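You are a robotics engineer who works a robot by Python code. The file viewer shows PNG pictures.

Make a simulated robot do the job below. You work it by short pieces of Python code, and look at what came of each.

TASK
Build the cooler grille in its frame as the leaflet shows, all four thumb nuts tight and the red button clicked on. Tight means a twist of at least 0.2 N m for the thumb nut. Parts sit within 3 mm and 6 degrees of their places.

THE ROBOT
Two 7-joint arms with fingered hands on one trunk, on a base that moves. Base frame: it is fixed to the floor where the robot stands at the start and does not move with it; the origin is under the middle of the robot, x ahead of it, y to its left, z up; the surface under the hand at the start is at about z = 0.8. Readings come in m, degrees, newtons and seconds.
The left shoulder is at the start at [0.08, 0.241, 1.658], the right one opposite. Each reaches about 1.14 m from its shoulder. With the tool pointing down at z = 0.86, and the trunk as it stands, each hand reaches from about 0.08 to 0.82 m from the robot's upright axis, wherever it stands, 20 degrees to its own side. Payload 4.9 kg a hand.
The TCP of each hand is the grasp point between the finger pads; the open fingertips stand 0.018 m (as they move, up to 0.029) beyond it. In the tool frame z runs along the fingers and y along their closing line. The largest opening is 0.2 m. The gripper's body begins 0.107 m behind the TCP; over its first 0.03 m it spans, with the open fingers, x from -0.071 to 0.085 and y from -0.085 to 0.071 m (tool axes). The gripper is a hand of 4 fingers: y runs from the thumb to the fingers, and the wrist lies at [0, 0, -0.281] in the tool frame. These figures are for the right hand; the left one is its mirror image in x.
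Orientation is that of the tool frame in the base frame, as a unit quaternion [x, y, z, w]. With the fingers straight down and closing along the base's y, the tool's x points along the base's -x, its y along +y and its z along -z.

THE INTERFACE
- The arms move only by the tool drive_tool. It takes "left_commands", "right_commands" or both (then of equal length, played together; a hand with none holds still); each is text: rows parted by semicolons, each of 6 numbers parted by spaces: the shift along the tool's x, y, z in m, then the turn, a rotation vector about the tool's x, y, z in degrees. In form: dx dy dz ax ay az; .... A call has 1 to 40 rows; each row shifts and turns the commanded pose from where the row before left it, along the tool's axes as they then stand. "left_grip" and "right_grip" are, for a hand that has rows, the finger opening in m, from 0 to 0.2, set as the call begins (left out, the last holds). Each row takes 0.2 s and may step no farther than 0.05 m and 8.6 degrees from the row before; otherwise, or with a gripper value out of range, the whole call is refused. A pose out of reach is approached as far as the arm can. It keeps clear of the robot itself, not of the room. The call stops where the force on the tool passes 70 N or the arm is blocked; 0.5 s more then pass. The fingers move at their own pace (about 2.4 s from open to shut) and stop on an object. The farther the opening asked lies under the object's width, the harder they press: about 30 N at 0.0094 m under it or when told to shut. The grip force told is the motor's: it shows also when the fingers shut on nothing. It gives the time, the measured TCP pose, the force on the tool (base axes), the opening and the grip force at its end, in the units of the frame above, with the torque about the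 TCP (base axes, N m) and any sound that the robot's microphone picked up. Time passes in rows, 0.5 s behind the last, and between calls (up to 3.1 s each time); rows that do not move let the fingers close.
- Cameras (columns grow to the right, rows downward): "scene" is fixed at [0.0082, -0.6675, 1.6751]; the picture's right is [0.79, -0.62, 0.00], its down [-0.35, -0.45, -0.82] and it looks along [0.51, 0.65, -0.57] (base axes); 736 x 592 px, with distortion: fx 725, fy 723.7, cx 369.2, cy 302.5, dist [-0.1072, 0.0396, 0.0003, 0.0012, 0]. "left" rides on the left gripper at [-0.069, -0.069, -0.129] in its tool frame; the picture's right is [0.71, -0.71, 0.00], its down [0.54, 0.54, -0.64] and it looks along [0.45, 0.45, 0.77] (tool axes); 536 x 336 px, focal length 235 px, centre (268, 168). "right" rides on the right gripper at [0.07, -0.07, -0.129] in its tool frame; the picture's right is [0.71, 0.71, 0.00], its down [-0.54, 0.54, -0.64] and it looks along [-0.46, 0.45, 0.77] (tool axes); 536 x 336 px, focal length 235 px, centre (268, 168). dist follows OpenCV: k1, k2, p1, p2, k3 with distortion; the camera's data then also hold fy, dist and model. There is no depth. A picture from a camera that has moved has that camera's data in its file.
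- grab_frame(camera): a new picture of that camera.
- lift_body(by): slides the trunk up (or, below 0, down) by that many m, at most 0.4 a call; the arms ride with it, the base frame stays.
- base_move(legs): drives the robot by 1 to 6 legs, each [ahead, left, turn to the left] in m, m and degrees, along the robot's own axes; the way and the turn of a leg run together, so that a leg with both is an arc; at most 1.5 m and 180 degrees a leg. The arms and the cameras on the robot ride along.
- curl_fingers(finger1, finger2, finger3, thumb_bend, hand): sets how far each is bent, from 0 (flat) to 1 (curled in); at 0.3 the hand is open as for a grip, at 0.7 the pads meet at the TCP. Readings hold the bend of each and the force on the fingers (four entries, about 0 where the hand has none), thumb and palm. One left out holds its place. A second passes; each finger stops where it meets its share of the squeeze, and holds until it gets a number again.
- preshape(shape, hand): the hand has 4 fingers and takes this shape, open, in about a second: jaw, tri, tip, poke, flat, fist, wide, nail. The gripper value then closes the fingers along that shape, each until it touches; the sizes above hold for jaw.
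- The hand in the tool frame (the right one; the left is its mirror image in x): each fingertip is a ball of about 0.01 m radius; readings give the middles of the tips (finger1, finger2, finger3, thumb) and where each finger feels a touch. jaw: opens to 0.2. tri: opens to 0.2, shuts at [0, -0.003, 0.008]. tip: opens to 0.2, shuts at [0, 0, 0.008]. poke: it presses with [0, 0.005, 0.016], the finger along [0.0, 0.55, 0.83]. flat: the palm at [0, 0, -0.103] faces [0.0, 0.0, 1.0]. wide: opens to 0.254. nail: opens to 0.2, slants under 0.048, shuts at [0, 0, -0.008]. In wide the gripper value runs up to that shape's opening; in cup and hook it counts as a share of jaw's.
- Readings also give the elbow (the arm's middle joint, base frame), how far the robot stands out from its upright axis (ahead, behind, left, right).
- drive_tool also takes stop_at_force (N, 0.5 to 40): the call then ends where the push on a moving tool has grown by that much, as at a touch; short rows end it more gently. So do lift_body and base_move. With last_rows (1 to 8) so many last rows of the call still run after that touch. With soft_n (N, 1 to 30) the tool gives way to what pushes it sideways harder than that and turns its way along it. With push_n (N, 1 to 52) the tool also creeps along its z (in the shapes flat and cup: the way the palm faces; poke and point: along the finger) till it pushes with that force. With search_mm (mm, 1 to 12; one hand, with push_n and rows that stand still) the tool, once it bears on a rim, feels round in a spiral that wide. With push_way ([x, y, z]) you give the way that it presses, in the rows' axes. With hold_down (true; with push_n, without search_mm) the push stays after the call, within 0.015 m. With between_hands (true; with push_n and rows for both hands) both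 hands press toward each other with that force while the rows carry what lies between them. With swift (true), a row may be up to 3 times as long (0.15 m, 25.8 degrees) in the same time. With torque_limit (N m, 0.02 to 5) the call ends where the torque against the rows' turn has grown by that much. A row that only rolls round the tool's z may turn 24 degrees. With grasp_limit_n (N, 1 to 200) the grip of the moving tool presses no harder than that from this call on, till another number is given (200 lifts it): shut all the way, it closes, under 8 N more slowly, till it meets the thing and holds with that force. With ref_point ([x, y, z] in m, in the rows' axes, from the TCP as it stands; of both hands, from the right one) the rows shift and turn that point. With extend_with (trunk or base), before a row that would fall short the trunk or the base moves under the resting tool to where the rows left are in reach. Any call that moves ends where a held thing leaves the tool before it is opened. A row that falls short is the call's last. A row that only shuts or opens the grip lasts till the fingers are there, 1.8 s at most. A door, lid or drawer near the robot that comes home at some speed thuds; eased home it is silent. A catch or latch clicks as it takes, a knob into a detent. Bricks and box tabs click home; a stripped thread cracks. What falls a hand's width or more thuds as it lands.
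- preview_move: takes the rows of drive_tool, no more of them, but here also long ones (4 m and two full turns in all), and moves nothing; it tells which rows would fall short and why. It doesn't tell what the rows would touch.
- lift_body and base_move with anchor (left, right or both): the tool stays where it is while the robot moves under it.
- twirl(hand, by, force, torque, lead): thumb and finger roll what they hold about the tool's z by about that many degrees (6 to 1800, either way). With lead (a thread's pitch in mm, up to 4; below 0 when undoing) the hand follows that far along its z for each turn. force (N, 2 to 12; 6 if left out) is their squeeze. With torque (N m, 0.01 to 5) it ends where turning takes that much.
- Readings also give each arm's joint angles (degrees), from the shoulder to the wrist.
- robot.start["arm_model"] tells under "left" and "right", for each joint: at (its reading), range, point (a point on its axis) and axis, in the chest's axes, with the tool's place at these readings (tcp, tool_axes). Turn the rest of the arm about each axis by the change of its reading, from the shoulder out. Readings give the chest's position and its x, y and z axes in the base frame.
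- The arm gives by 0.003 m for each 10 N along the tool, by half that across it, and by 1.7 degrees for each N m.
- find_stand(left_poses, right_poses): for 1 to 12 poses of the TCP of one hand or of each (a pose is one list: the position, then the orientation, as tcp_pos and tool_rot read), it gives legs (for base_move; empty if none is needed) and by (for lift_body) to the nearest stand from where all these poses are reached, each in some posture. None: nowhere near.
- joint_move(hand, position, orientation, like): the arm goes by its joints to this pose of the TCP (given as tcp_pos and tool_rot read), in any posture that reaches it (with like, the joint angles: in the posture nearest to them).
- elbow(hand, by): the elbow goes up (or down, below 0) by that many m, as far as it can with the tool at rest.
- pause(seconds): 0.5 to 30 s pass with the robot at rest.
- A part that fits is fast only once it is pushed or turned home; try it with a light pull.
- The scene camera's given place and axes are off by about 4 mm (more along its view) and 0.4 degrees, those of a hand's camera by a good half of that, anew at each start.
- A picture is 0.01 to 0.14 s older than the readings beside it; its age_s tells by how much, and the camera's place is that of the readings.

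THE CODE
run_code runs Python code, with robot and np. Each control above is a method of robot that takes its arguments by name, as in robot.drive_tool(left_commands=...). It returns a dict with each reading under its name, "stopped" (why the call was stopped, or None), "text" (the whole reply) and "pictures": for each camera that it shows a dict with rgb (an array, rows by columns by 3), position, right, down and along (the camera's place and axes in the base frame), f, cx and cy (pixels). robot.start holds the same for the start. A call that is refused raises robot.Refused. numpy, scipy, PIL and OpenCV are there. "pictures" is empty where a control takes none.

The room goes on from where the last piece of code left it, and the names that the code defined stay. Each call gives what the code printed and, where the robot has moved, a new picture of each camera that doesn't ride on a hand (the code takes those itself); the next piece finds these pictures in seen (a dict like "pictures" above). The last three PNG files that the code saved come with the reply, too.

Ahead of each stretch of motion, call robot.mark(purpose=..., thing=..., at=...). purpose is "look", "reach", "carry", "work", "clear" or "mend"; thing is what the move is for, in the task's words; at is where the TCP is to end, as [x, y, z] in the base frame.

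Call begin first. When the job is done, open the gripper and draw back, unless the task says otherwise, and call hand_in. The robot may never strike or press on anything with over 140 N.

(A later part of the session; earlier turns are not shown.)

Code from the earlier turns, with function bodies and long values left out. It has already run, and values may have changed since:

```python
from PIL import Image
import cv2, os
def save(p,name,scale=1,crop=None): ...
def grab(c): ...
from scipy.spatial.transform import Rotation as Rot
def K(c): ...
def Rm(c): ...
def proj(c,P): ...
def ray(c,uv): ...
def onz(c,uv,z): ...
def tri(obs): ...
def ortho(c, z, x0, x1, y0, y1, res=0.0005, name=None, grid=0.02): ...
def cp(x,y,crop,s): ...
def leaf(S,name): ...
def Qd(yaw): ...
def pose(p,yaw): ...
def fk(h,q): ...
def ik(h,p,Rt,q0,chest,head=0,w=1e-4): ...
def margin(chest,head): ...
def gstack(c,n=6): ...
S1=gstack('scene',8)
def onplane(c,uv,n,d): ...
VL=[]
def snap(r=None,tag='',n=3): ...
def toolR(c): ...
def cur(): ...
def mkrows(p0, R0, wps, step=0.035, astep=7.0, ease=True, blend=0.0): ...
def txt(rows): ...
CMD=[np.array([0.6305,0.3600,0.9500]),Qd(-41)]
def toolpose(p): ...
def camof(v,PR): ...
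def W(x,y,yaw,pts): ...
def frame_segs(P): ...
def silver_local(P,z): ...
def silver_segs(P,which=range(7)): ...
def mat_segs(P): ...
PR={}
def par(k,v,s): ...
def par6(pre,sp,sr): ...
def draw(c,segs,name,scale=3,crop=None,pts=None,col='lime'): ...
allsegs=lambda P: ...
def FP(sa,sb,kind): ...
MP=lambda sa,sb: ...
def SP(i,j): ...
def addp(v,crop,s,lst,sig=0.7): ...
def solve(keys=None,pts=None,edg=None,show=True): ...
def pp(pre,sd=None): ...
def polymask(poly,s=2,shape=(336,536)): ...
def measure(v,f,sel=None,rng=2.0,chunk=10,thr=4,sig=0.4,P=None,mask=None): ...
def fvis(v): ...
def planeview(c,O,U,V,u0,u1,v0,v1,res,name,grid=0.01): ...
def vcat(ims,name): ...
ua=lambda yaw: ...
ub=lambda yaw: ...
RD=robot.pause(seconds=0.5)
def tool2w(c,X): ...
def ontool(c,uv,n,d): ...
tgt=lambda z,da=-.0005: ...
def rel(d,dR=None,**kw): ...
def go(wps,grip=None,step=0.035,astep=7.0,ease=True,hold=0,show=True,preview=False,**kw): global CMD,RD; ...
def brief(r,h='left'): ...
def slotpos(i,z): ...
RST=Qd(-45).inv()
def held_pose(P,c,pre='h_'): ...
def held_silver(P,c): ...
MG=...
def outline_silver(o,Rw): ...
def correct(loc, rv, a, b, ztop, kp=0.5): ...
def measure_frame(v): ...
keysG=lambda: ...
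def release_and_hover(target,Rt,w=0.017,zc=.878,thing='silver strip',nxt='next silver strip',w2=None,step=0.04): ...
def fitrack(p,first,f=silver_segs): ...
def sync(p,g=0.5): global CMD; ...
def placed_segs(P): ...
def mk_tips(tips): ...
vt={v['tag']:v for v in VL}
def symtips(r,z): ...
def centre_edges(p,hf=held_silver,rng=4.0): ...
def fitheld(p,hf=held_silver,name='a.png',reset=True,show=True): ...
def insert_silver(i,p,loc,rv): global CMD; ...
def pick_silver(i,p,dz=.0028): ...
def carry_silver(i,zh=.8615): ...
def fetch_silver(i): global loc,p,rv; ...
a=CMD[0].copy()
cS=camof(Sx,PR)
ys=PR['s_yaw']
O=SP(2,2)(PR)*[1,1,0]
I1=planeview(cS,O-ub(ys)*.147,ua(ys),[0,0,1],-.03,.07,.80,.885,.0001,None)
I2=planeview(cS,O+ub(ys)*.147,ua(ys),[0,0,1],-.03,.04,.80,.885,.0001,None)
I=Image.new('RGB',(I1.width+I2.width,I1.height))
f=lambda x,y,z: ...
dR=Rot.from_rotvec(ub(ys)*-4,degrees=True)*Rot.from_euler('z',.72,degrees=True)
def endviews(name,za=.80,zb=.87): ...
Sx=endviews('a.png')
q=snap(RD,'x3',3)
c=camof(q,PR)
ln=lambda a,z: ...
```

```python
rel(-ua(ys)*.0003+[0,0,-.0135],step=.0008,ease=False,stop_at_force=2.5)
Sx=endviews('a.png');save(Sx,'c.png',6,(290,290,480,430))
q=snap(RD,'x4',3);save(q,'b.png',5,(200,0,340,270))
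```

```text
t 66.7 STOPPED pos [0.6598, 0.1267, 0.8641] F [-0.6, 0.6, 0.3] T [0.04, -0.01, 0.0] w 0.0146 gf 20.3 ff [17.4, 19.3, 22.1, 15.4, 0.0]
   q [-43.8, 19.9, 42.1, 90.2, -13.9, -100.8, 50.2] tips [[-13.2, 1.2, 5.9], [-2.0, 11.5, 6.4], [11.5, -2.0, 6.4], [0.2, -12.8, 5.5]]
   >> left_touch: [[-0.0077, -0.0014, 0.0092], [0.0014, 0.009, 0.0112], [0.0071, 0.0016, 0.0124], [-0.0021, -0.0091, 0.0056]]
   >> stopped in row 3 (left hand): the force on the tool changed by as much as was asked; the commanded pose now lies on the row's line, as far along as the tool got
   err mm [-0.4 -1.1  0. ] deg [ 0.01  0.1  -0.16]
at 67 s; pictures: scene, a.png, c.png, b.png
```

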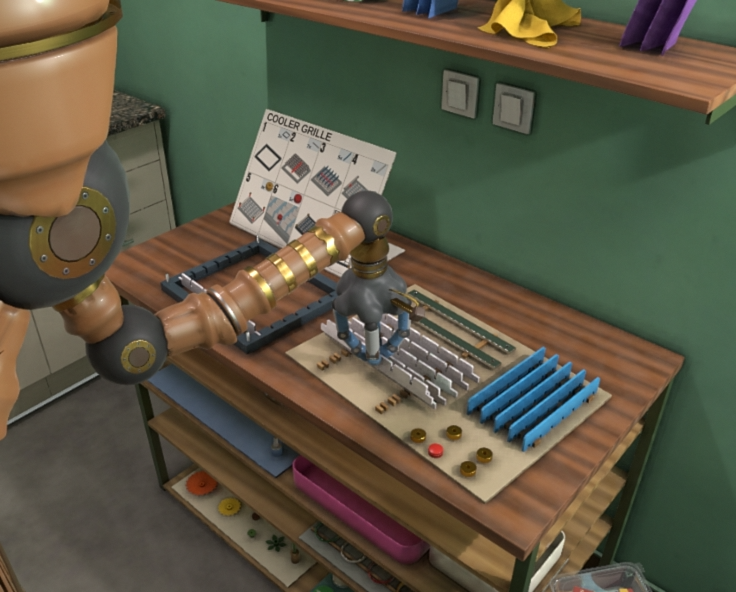

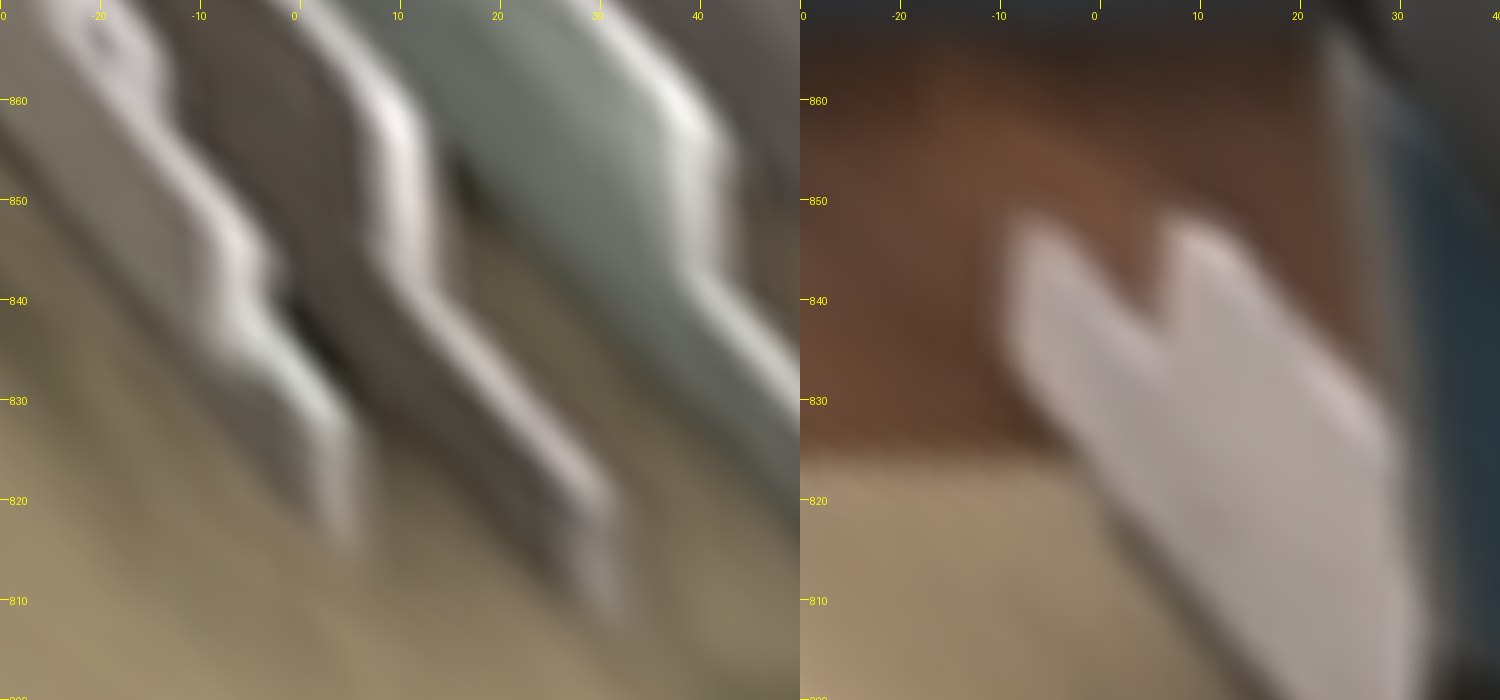

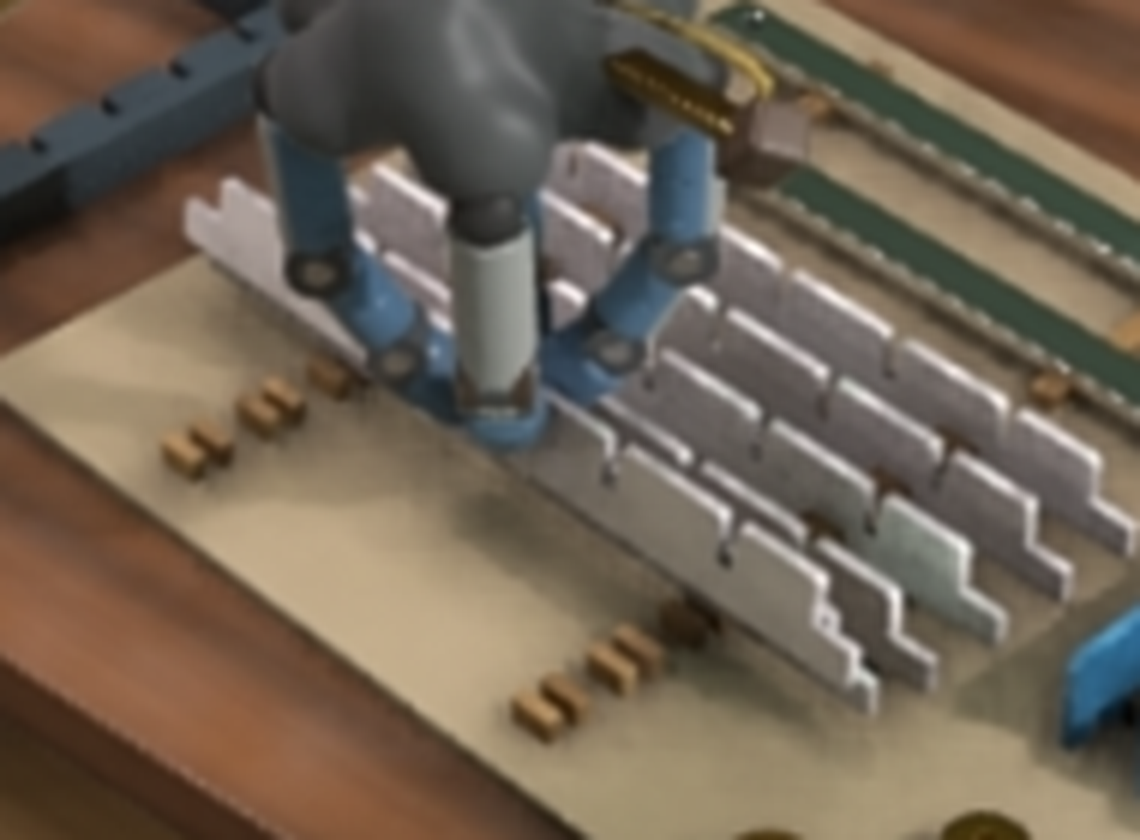

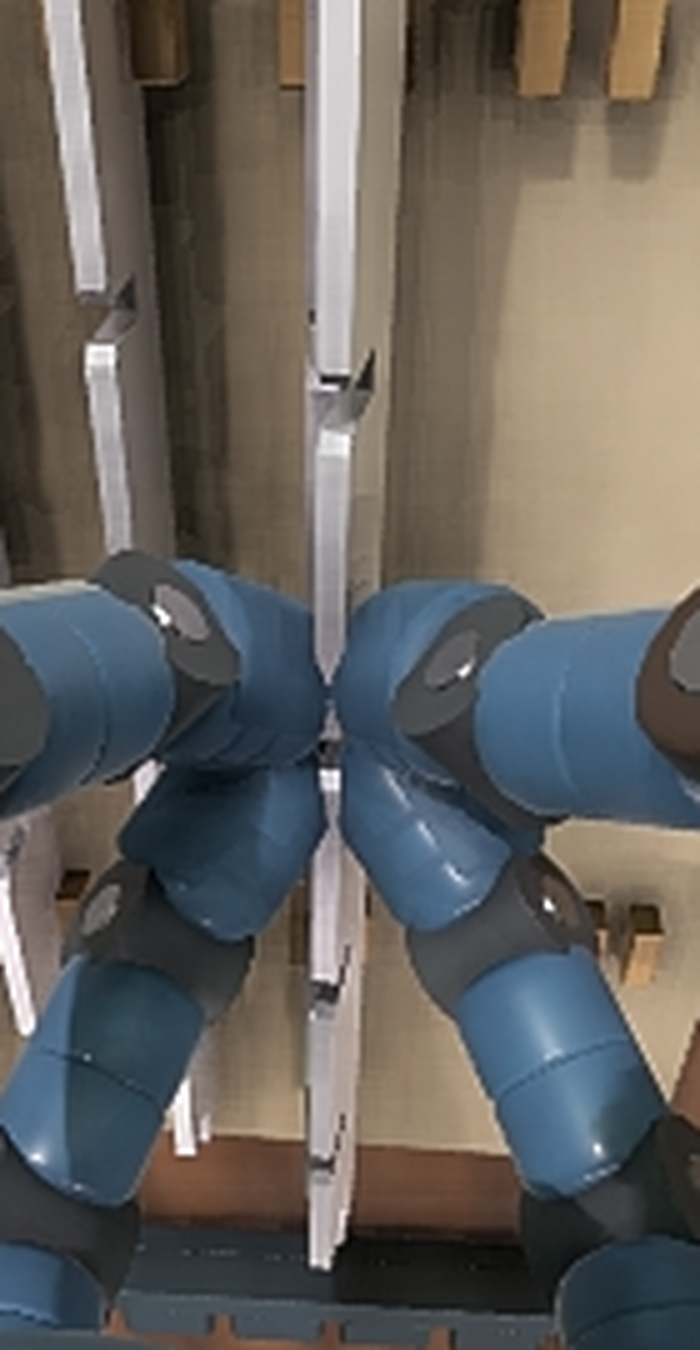

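```python
q=snap(RD,'x5',8);q['mask']=MG;par6('vx5_',.0004,.08)
for rg in (2.5,1.3): E=[measure(q,silver_segs,lambda n:int(n[-1])>=3,rng=rg,thr=12),measure(q,mat_segs,lambda n:n in('m0','m1'),rng=2,thr=10)];solve([k for k in PR if k.startswith('vx5_')],[],E,show=False)
c=camof(q,PR);print('tool in rack coords',W(0,0,-ys,c['tool'][0]-O)*1e3,'cam',W(0,0,-ys,c['position']-O)*1e3)
RL=lambda X:(W(0,0,-ys,X-O)*1e3).round(1)
for z in (.845,.847,.849): print(z,'slot near corner',RL(onz(c,cp(311,310,(200,0),5),z)),'left edge',RL(onz(c,cp(305.5,20,(200,0),5),z)),RL(onz(c,cp(308,500,(200,0),5),z)))
# block top from two views
c2=camof(vt['x2'] if 'x2' in vt else [v for v in VL if v['tag']=='x2'][0],PR)
print('block corner',RL(tri([(c2,cp(762,48,(130,0),4)),(c,cp(653,100,(200,0),5))])[0]),RL(tri([(c2,cp(727,48,(130,0),4)),(c,cp(610,99,(200,0),5))])[0]))
Sx=gstack('scene',16);Sx['cal']='sc';cS=camof(Sx,PR)
def box(a0,a1,b0,b1,z0,z1):
    C=lambda a,b,z:O+ua(ys)*a+ub(ys)*b+[0,0,z]
    return [[C(a0,b0,z1),C(a1,b0,z1)],[C(a1,b0,z1),C(a1,b1,z1)],[C(a1,b1,z1),C(a0,b1,z1)],[C(a0,b1,z1),C(a0,b0,z1)],[C(a0,b0,z0),C(a0,b0,z1)],[C(a0,b0,z0),C(a1,b0,z0)],[C(a0,b0,z0),C(a0,b1,z0)]]
G=sum([box(k*.03+s0,k*.03+s0+.006,-.087,-.071,.8073,.817) for k in(-2,-1,0) for s0 in(-.0086,.0026)],[])
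draw(cS,G,'a.png',16,(370,365,450,420));save(Sx,'b.png',16,(370,365,450,420));save(q,'c.png',12,(245,0,300,110))
```

```text
tool in rack coords [ -3.49439925   0.91200011 864.33819481] cam [-10.51707249 -94.00279267 991.69502249]
0.845 slot near corner [  1.8 -52.3 845. ] left edge [  2.4 -80.6 845. ] [  2.1 -28.6 845. ]
0.847 slot near corner [  1.6 -52.9 847. ] left edge [  2.3 -80.8 847. ] [  1.9 -29.5 847. ]
0.849 slot near corner [  1.4 -53.5 849. ] left edge [  2.1 -81.  849. ] [  1.7 -30.4 849. ]
block corner [-38.  -71.7 821.7] [-34.3 -70.1 809.2]
at 67 s; pictures: a.png, b.png, c.png
```

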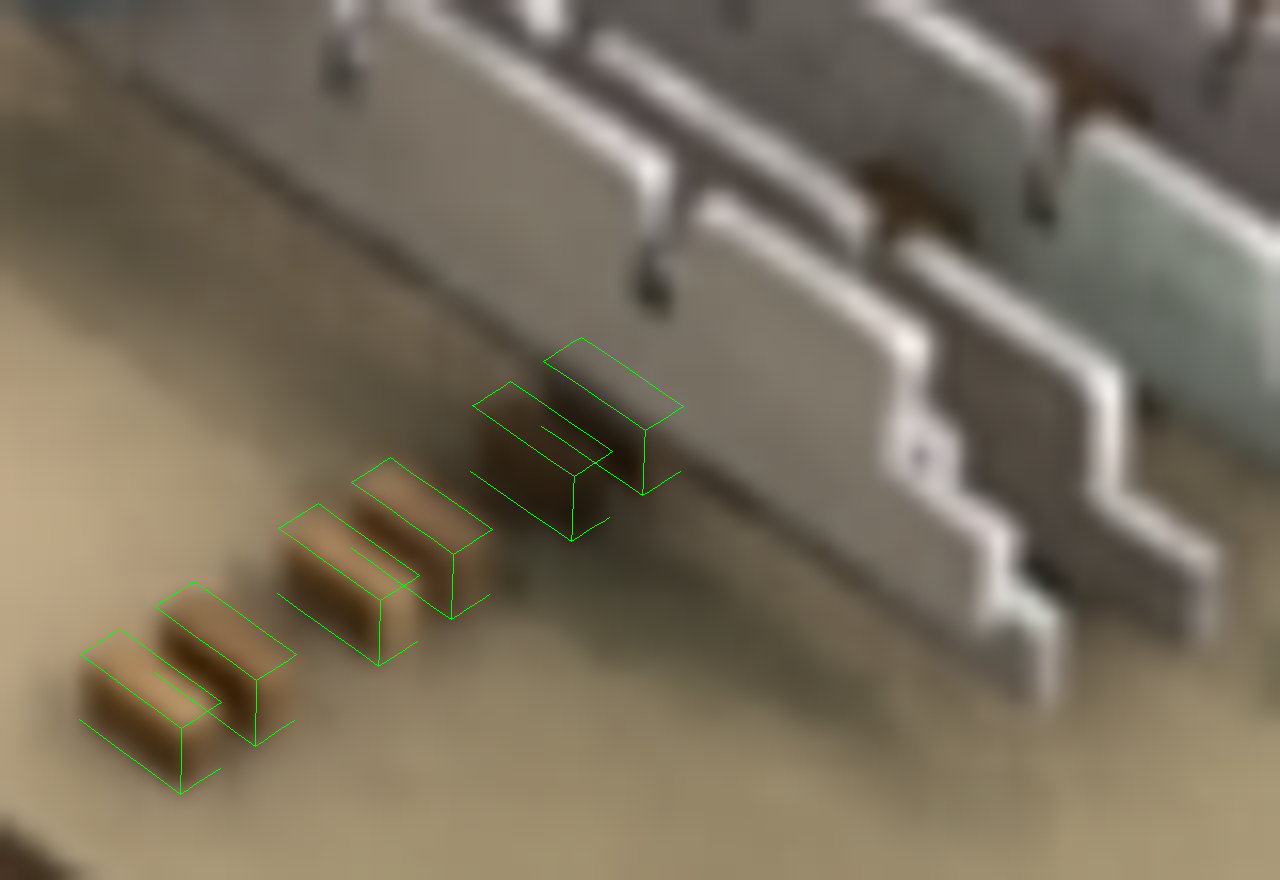

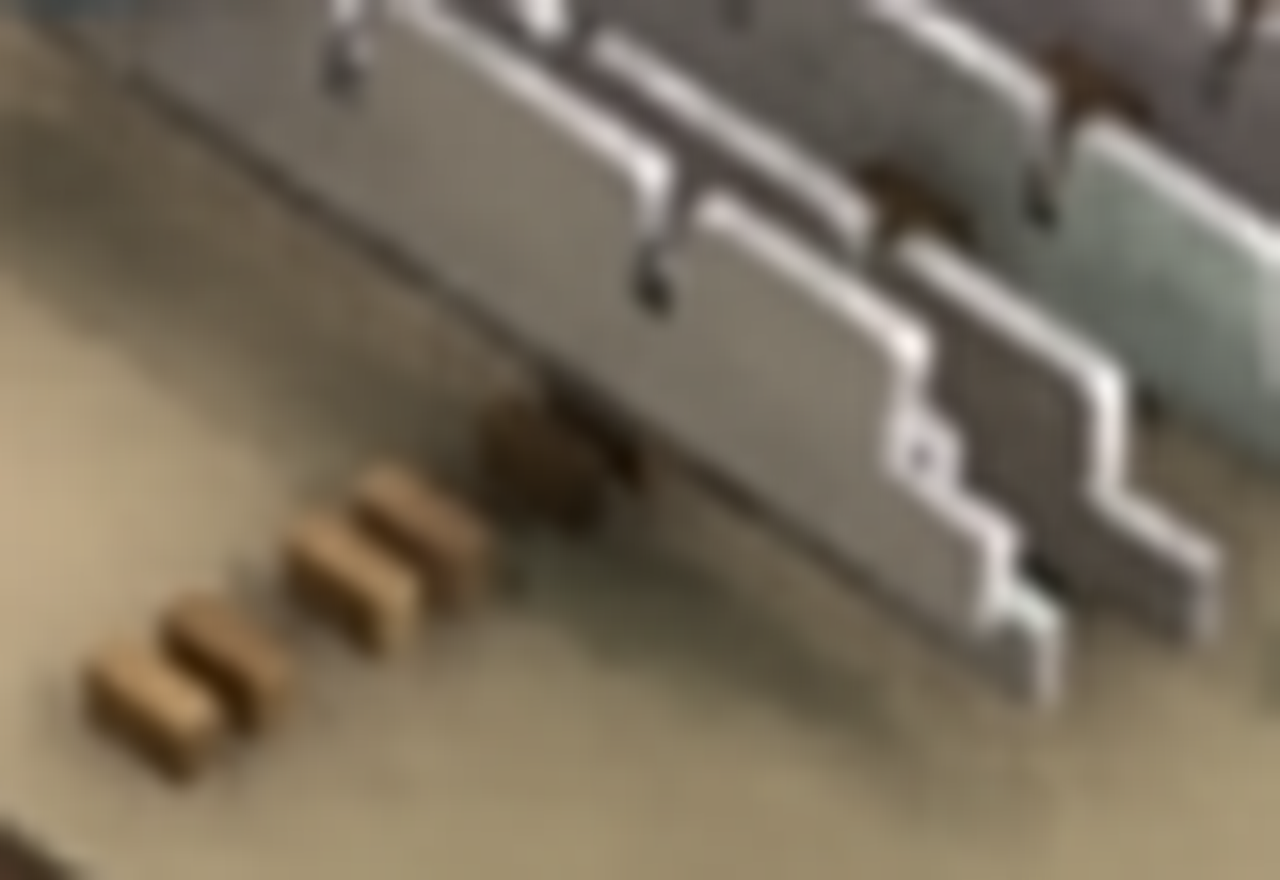

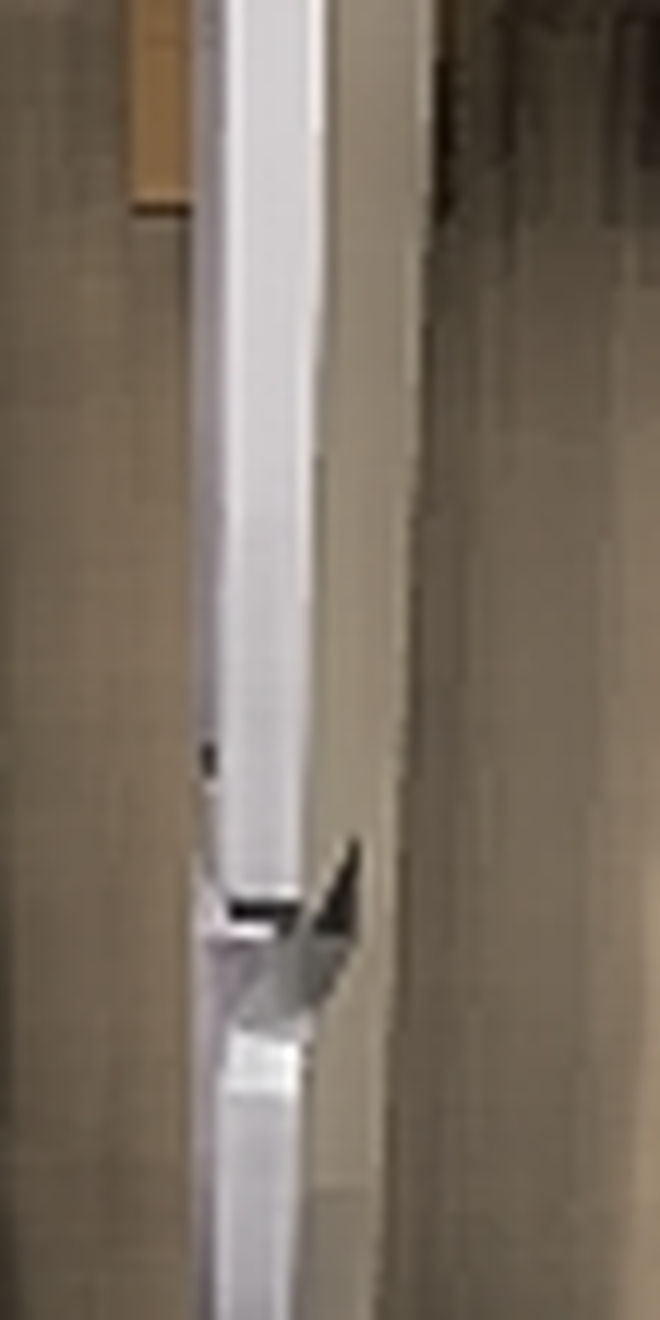

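```python
rel([0,0,.002],dR=ub(ys)*3.3,step=.001,astep=1.5,ease=False,hold=1)
Sx=endviews('a.png');cS=camof(Sx,PR)
G=sum([box(k*.03+s0,k*.03+s0+.006,b0,b0+.016,.8073,.8153) for k in(-1,0) for s0 in(-.0086,.0026) for b0 in(-.087,.071)],[])
draw(cS,G,'b.png',11,(315,315,450,420))
q=snap(RD,'x6',4);q['mask']=MG;par6('vx6_',.0004,.08)
for rg in (2.5,1.3): E=[measure(q,silver_segs,lambda n:int(n[-1])>=3,rng=rg,thr=12),measure(q,mat_segs,lambda n:n in('m0','m1'),rng=2,thr=10)];solve([k for k in PR if k.startswith('vx6_')],[],E,show=False)
c=camof(q,PR);print('tool in rack coords',RL(c['tool'][0]))
draw(c,[ln(.002,.848),ln(-.002,.848)],'c.png',5,(200,0,340,270))
```

```text
t 68.0  pos [0.6614, 0.1269, 0.8655] F [-0.8, -0.9, -1.0] T [-0.04, 0.05, -0.01] w 0.0145 gf 19.8 ff [18.0, 19.9, 22.3, 15.8, 0.0]
   q [-42.1, 22.2, 41.9, 87.6, -15.1, -103.2, 49.0] tips [[-11.8, 1.4, 5.7], [-2.1, 12.7, 5.5], [11.5, -2.0, 6.4], [0.2, -12.8, 5.5]]
   >> left_touch: [[-0.0082, -0.0021, 0.0105], [0.0021, 0.0093, 0.0103], [0.0072, 0.0012, 0.0119], [-0.002, -0.0084, 0.0057]]
   err mm [ 1.2 -0.9 -0.6] deg [-0.03  0.08 -0.16]
tool in rack coords [ -3.2   1.1 865.5]
at 68 s; pictures: scene, a.png, b.png, c.png
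```

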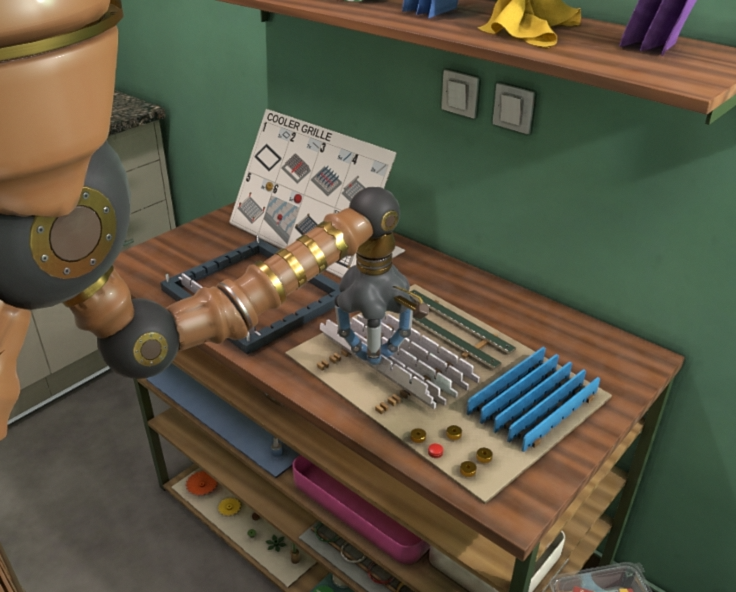

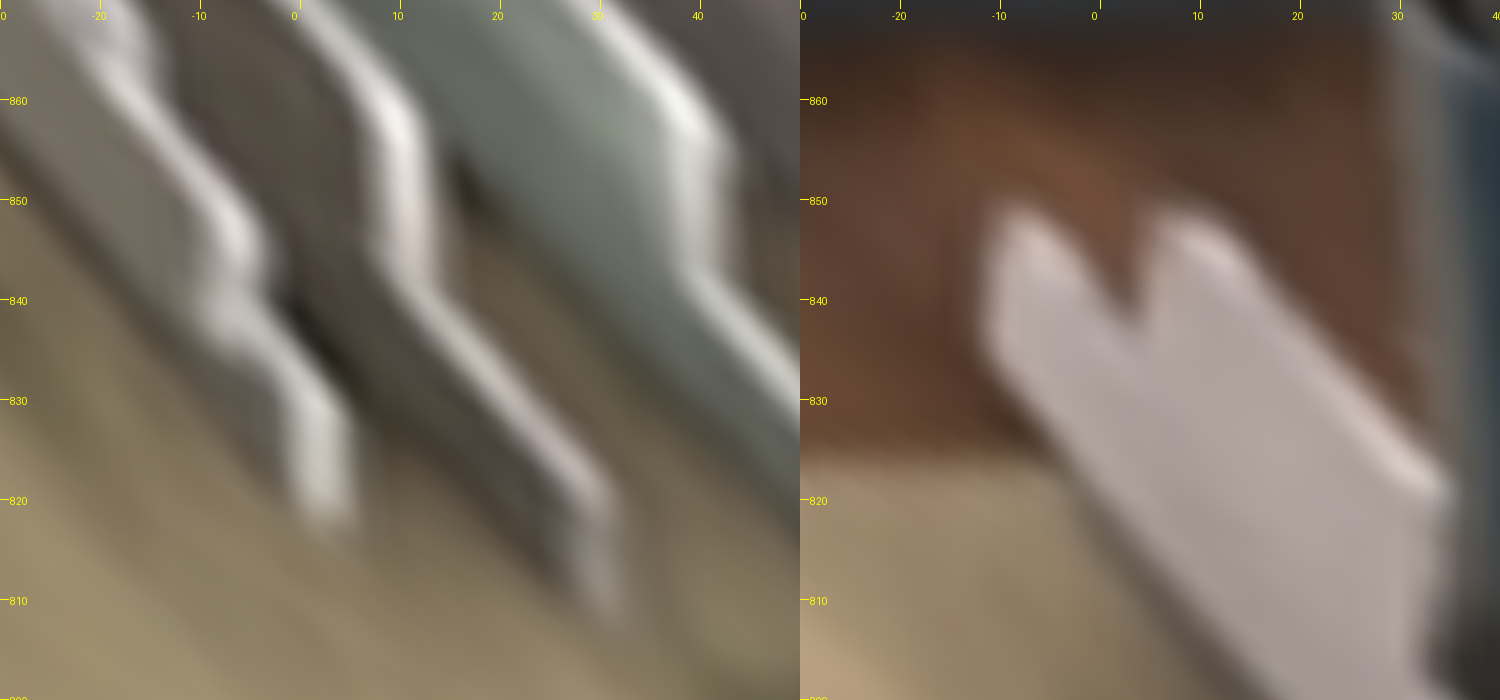

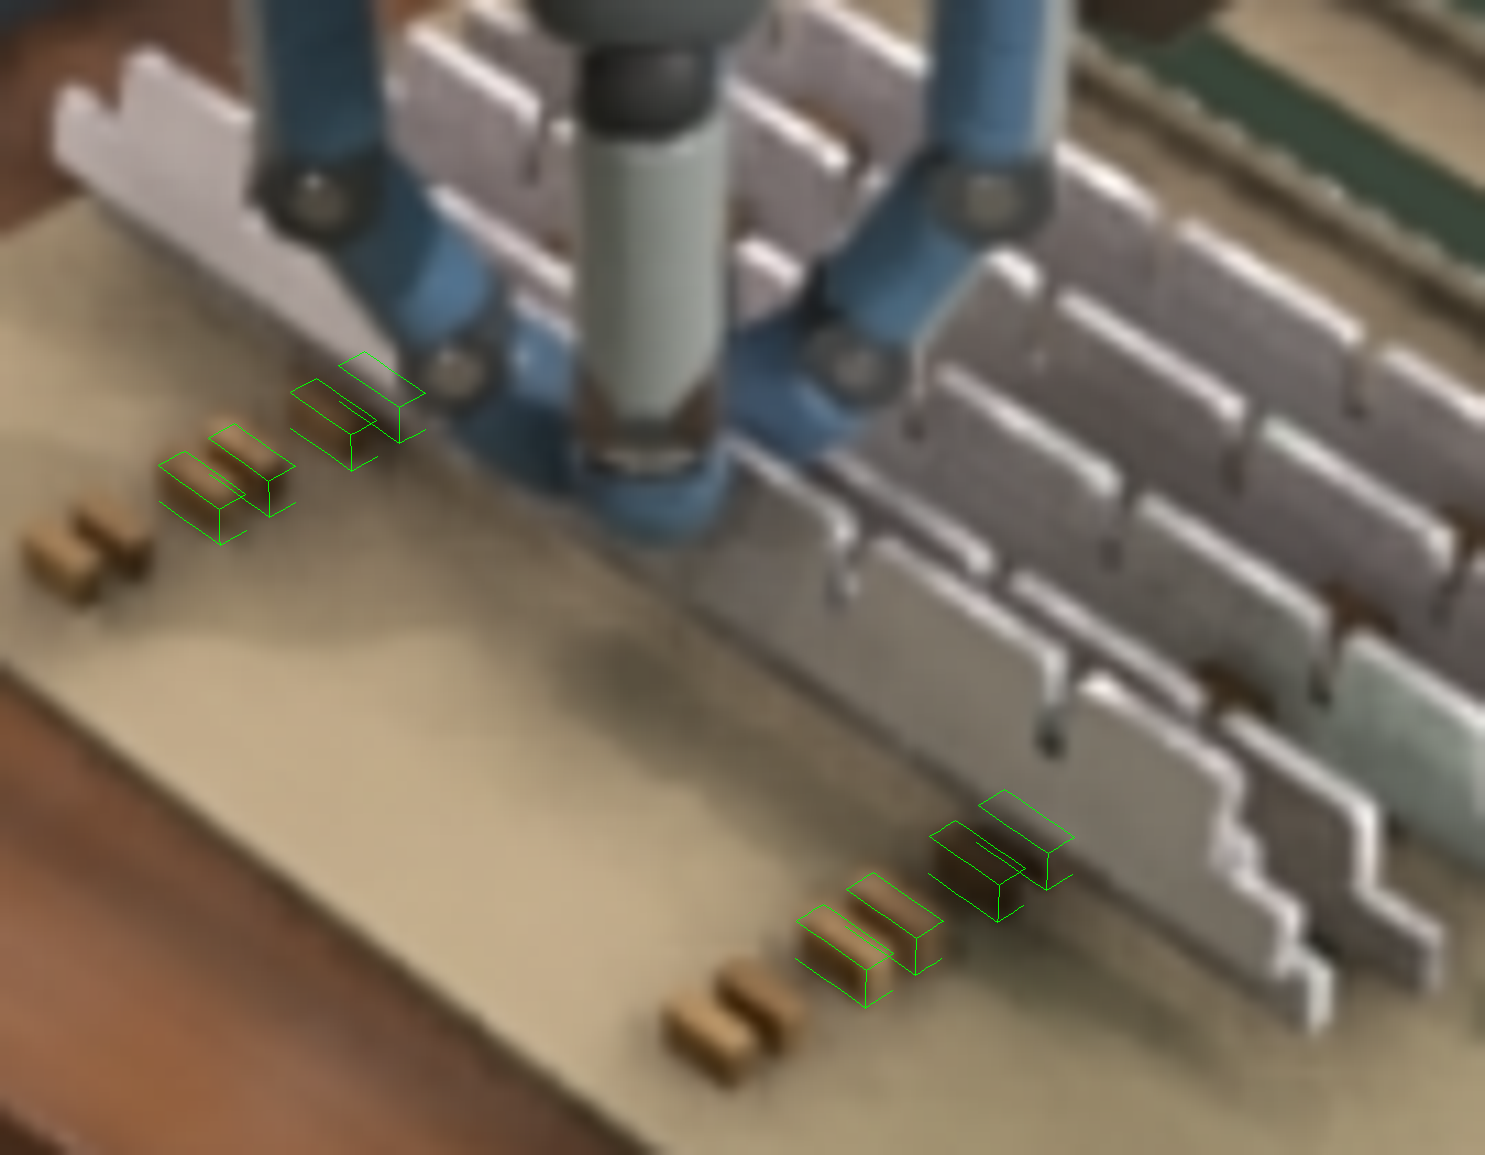

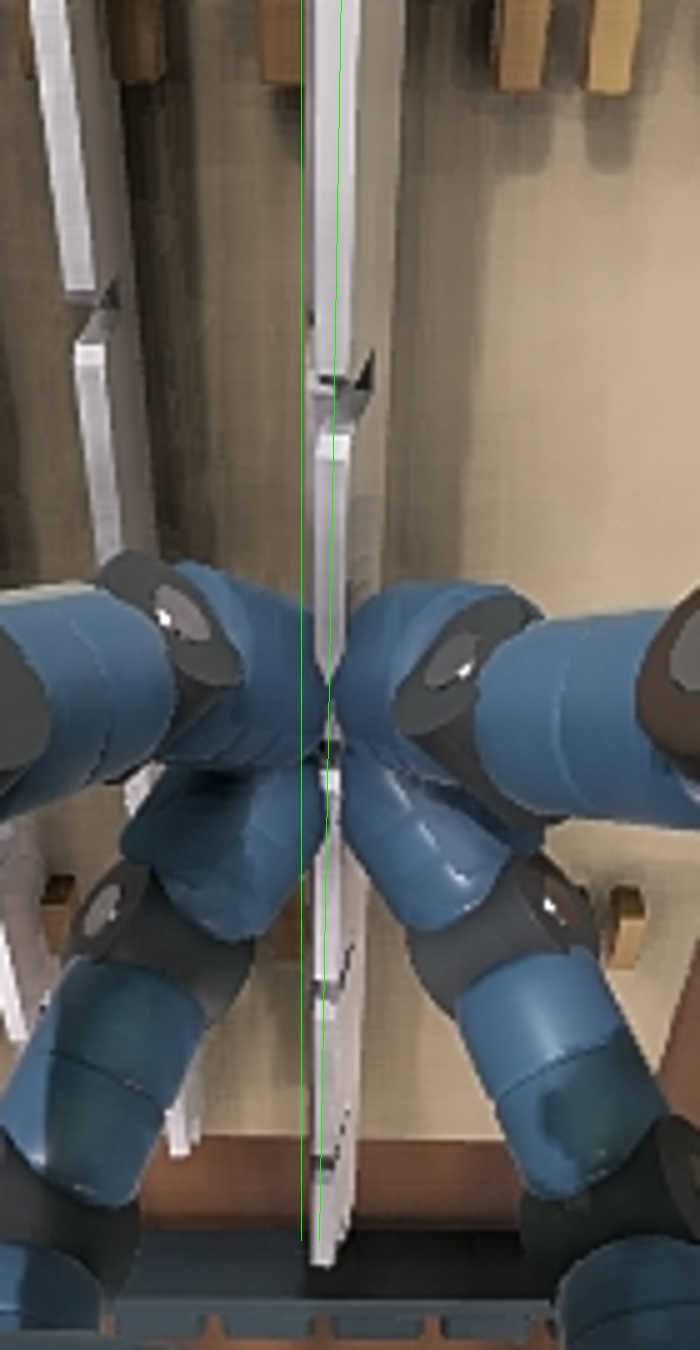

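```python
rel(-ua(ys)*.0008,dR=[0,0,-.5],show=False)
rel([0,0,-.011],step=.0007,ease=False,stop_at_force=2.5)
Sx=endviews('a.png');cS=camof(Sx,PR);draw(cS,G,'b.png',11,(315,315,450,420))
def rackview(tag,first=3,name='c.png',z=.848):
    q=snap(RD,tag,4);q['mask']=MG;par6('v'+tag+'_',.0004,.08)
    for rg in (2.5,1.3): E=[measure(q,silver_segs,lambda n:int(n[-1])>=first,rng=rg,thr=12),measure(q,mat_segs,lambda n:n in('m0','m1'),rng=2,thr=10)];solve([k for k in PR if k.startswith('v'+tag+'_')],[],E,show=False)
    c=camof(q,PR);print('tool in rack coords',RL(c['tool'][0]),(Rot.from_euler('z',-ys,degrees=True)*c['tool'][1]*RST).as_rotvec(degrees=True).round(2))
    draw(c,[ln(.002,z),ln(-.002,z)],name,5,(200,0,340,270));return q
q=rackview('x7')
```

```text
err mm [ 0.7 -0.3 -0.9] deg [ 0.08  0.04 -0.13]
t 70.2 STOPPED pos [0.6593, 0.1263, 0.8639] F [0.3, 0.4, -0.7] T [0.05, 0.02, 0.0] w 0.0145 gf 19.9 ff [18.8, 21.5, 24.4, 16.6, 0.0]
   q [-42.0, 22.1, 41.7, 87.4, -15.1, -103.2, 48.7] tips [[-11.8, 1.4, 5.7], [-2.0, 12.2, 5.9], [11.5, -2.0, 6.4], [0.2, -12.8, 5.5]]
   >> left_touch: [[-0.0081, -0.0023, 0.0109], [0.0025, 0.0092, 0.0115], [0.0084, 0.0017, 0.0132], [-0.0022, -0.0078, 0.0061]]
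   >> stopped in row 6 (left hand): the force on the tool changed by as much as was asked; the commanded pose now lies on the row's line, as far along as the tool got
   err mm [-0.1 -1.4  0. ] deg [ 0.23  0.11 -0.13]
tool in rack coords [ -3.6   0.9 864.3] [ 0.16 -0.65  0.62]
at 70 s; pictures: scene, a.png, b.png, c.png
```

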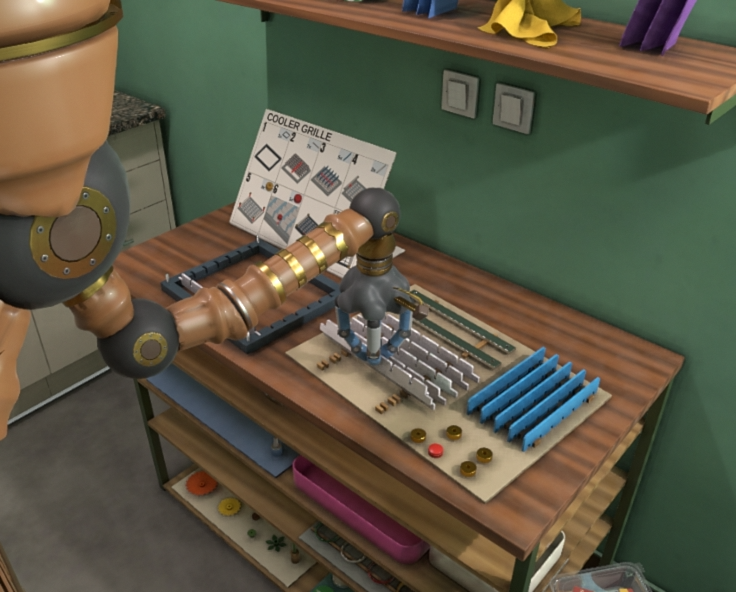

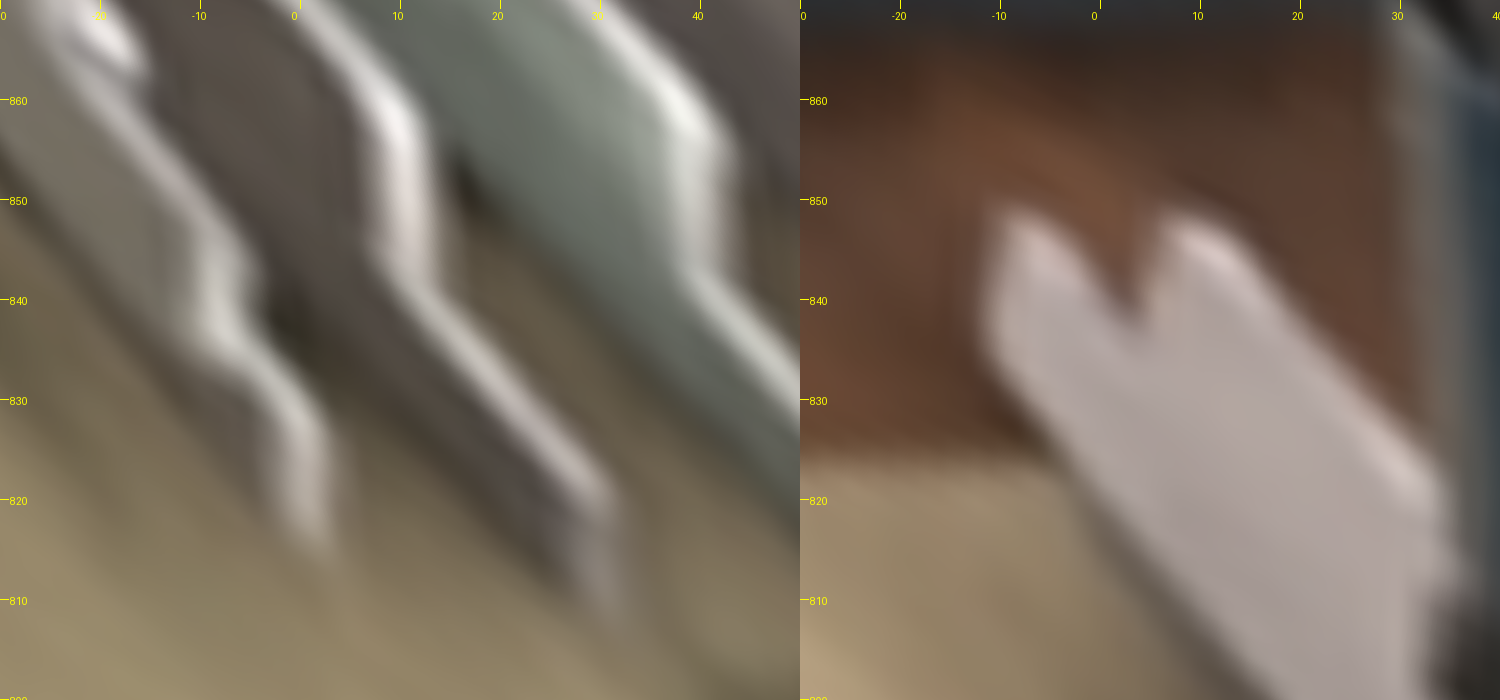

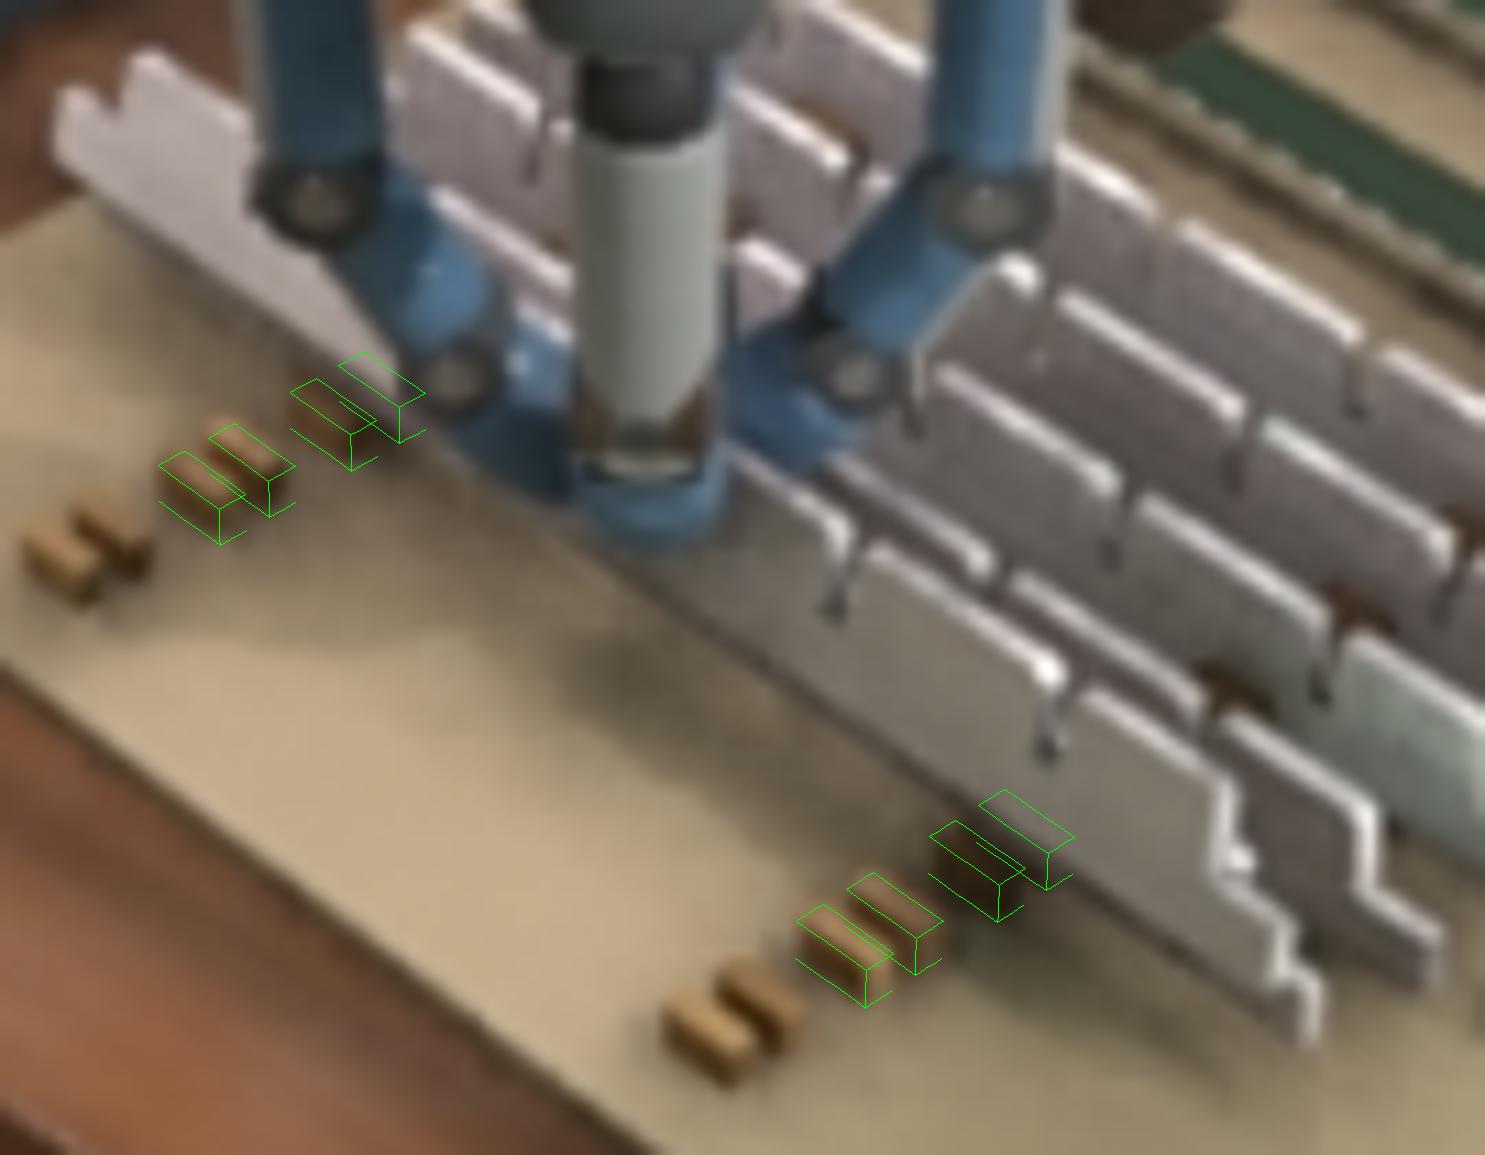

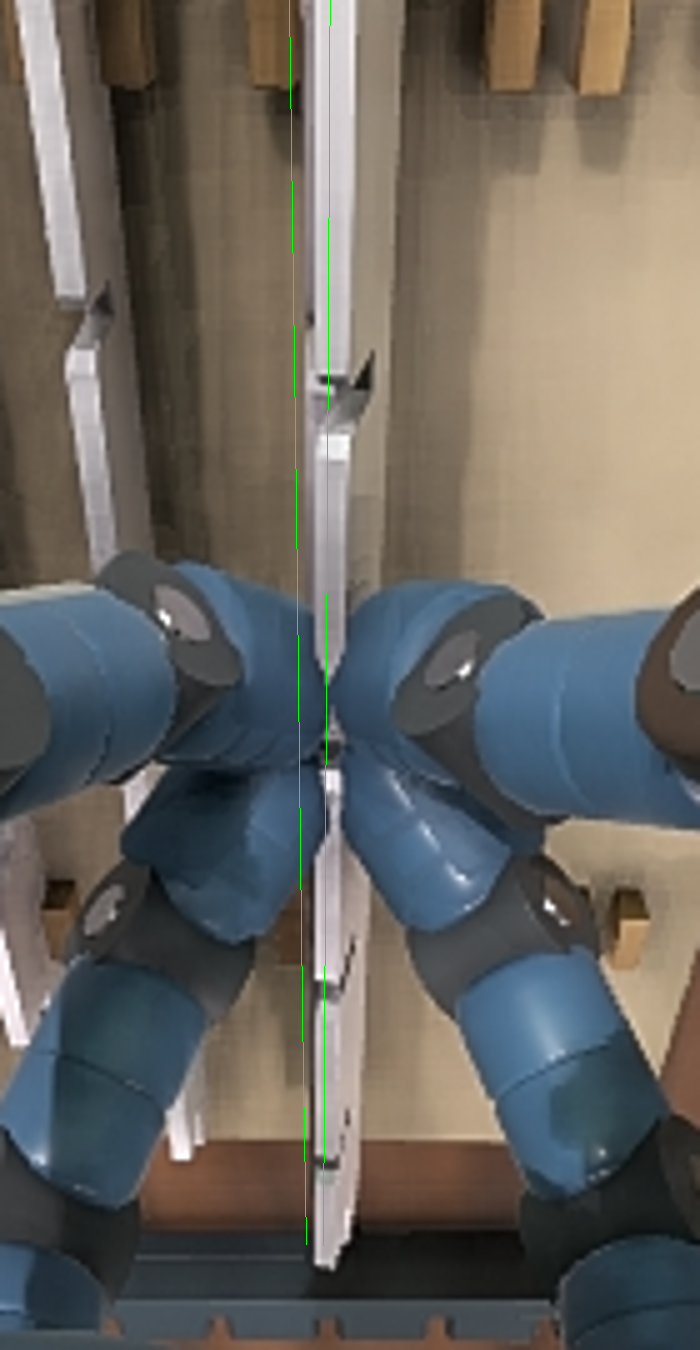

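```python
q=rackview('x8');c=camof(q,PR)
draw(c,[ln(.002,.8153)],'t1.png',12,(240,0,290,115));draw(c,[ln(.002,.8153)],'t2.png',12,(240,150,290,265))
save(q,'t3.png',12,(240,0,290,115));save(q,'t4.png',12,(240,150,290,265))
I=Image.new('RGB',(2400,1380))
for k,n in enumerate(['t1','t3','t2','t4']): I.paste(Image.open(n+'.png'),(600*k,0));os.remove(n+'.png')
I.resize((1800,1035),Image.LANCZOS).save('a.png')
# scene: where the near face's lower edge lies, for a given height
Sx=gstack('scene',16);Sx['cal']='sc'
def prof(v,a0,z,b0,b1):
    c=camof(v,PR);As=np.arange(-.012,.0081,.001)+a0;Bs=np.linspace(b0,b1,30)
    X=O+As[:,None,None]*ua(ys)+Bs[None,:,None]*ub(ys)+[0,0,z];u=proj(c,X).astype(np.float32)
    return cv2.remap(v['rgbf'],u[...,0],u[...,1],cv2.INTER_CUBIC).mean(1)
for b0,b1 in[(-.14,-.10),(-.06,-.02),(.10,.13)]:
    for v,a0,z in[(S1,-.06,.8073),(Sx,0,.8153)]:
        pr=prof(v,a0,z,b0,b1);print(b0,a0,'blue/red',(100*pr[:,2]/pr[:,0]).round().astype(int).tolist());print('      lum',pr.mean(1).round().astype(int).tolist())
```

```text
tool in rack coords [ -3.6   0.9 864.3] [ 0.16 -0.65  0.61]
-0.14 -0.06 blue/red [71, 71, 71, 71, 71, 71, 71, 72, 74, 75, 77, 80, 82, 84, 85, 86, 86, 87, 88, 89, 90]
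      lum [133, 130, 126, 121, 117, 113, 109, 105, 101, 97, 95, 94, 96, 98, 100, 102, 103, 107, 116, 131, 148]
-0.14 0 blue/red [70, 70, 71, 71, 71, 71, 71, 71, 73, 73, 74, 73, 73, 75, 78, 81, 83, 84, 85, 86, 86]
      lum [79, 82, 84, 87, 89, 89, 90, 91, 92, 90, 85, 77, 70, 69, 74, 85, 96, 104, 109, 114, 119]
-0.06 -0.06 blue/red [70, 70, 70, 71, 71, 71, 72, 73, 74, 76, 79, 81, 83, 85, 85, 86, 86, 86, 86, 86, 86]
      lum [113, 110, 107, 105, 103, 102, 99, 97, 95, 94, 94, 96, 99, 102, 104, 106, 108, 109, 112, 115, 118]
-0.06 0 blue/red [70, 70, 70, 70, 70, 70, 71, 71, 73, 74, 75, 75, 76, 77, 79, 81, 83, 84, 84, 84, 84]
      lum [88, 90, 91, 92, 92, 92, 92, 93, 93, 91, 87, 80, 73, 71, 75, 84, 95, 104, 108, 110, 109]
0.1 -0.06 blue/red [69, 69, 69, 69, 69, 70, 70, 70, 71, 72, 75, 78, 80, 82, 83, 84, 84, 85, 85, 86, 86]
      lum [76, 72, 69, 67, 65, 63, 60, 57, 54, 54, 55, 58, 62, 66, 69, 71, 74, 77, 80, 82, 85]
0.1 0 blue/red [69, 69, 69, 69, 69, 69, 69, 70, 71, 72, 74, 76, 77, 78, 80, 83, 85, 87, 89, 89, 89]
      lum [97, 96, 95, 93, 90, 87, 84, 82, 81, 81, 81, 81, 79, 79, 84, 95, 112, 131, 146, 155, 157]
at 70 s; pictures: c.png, a.png
```

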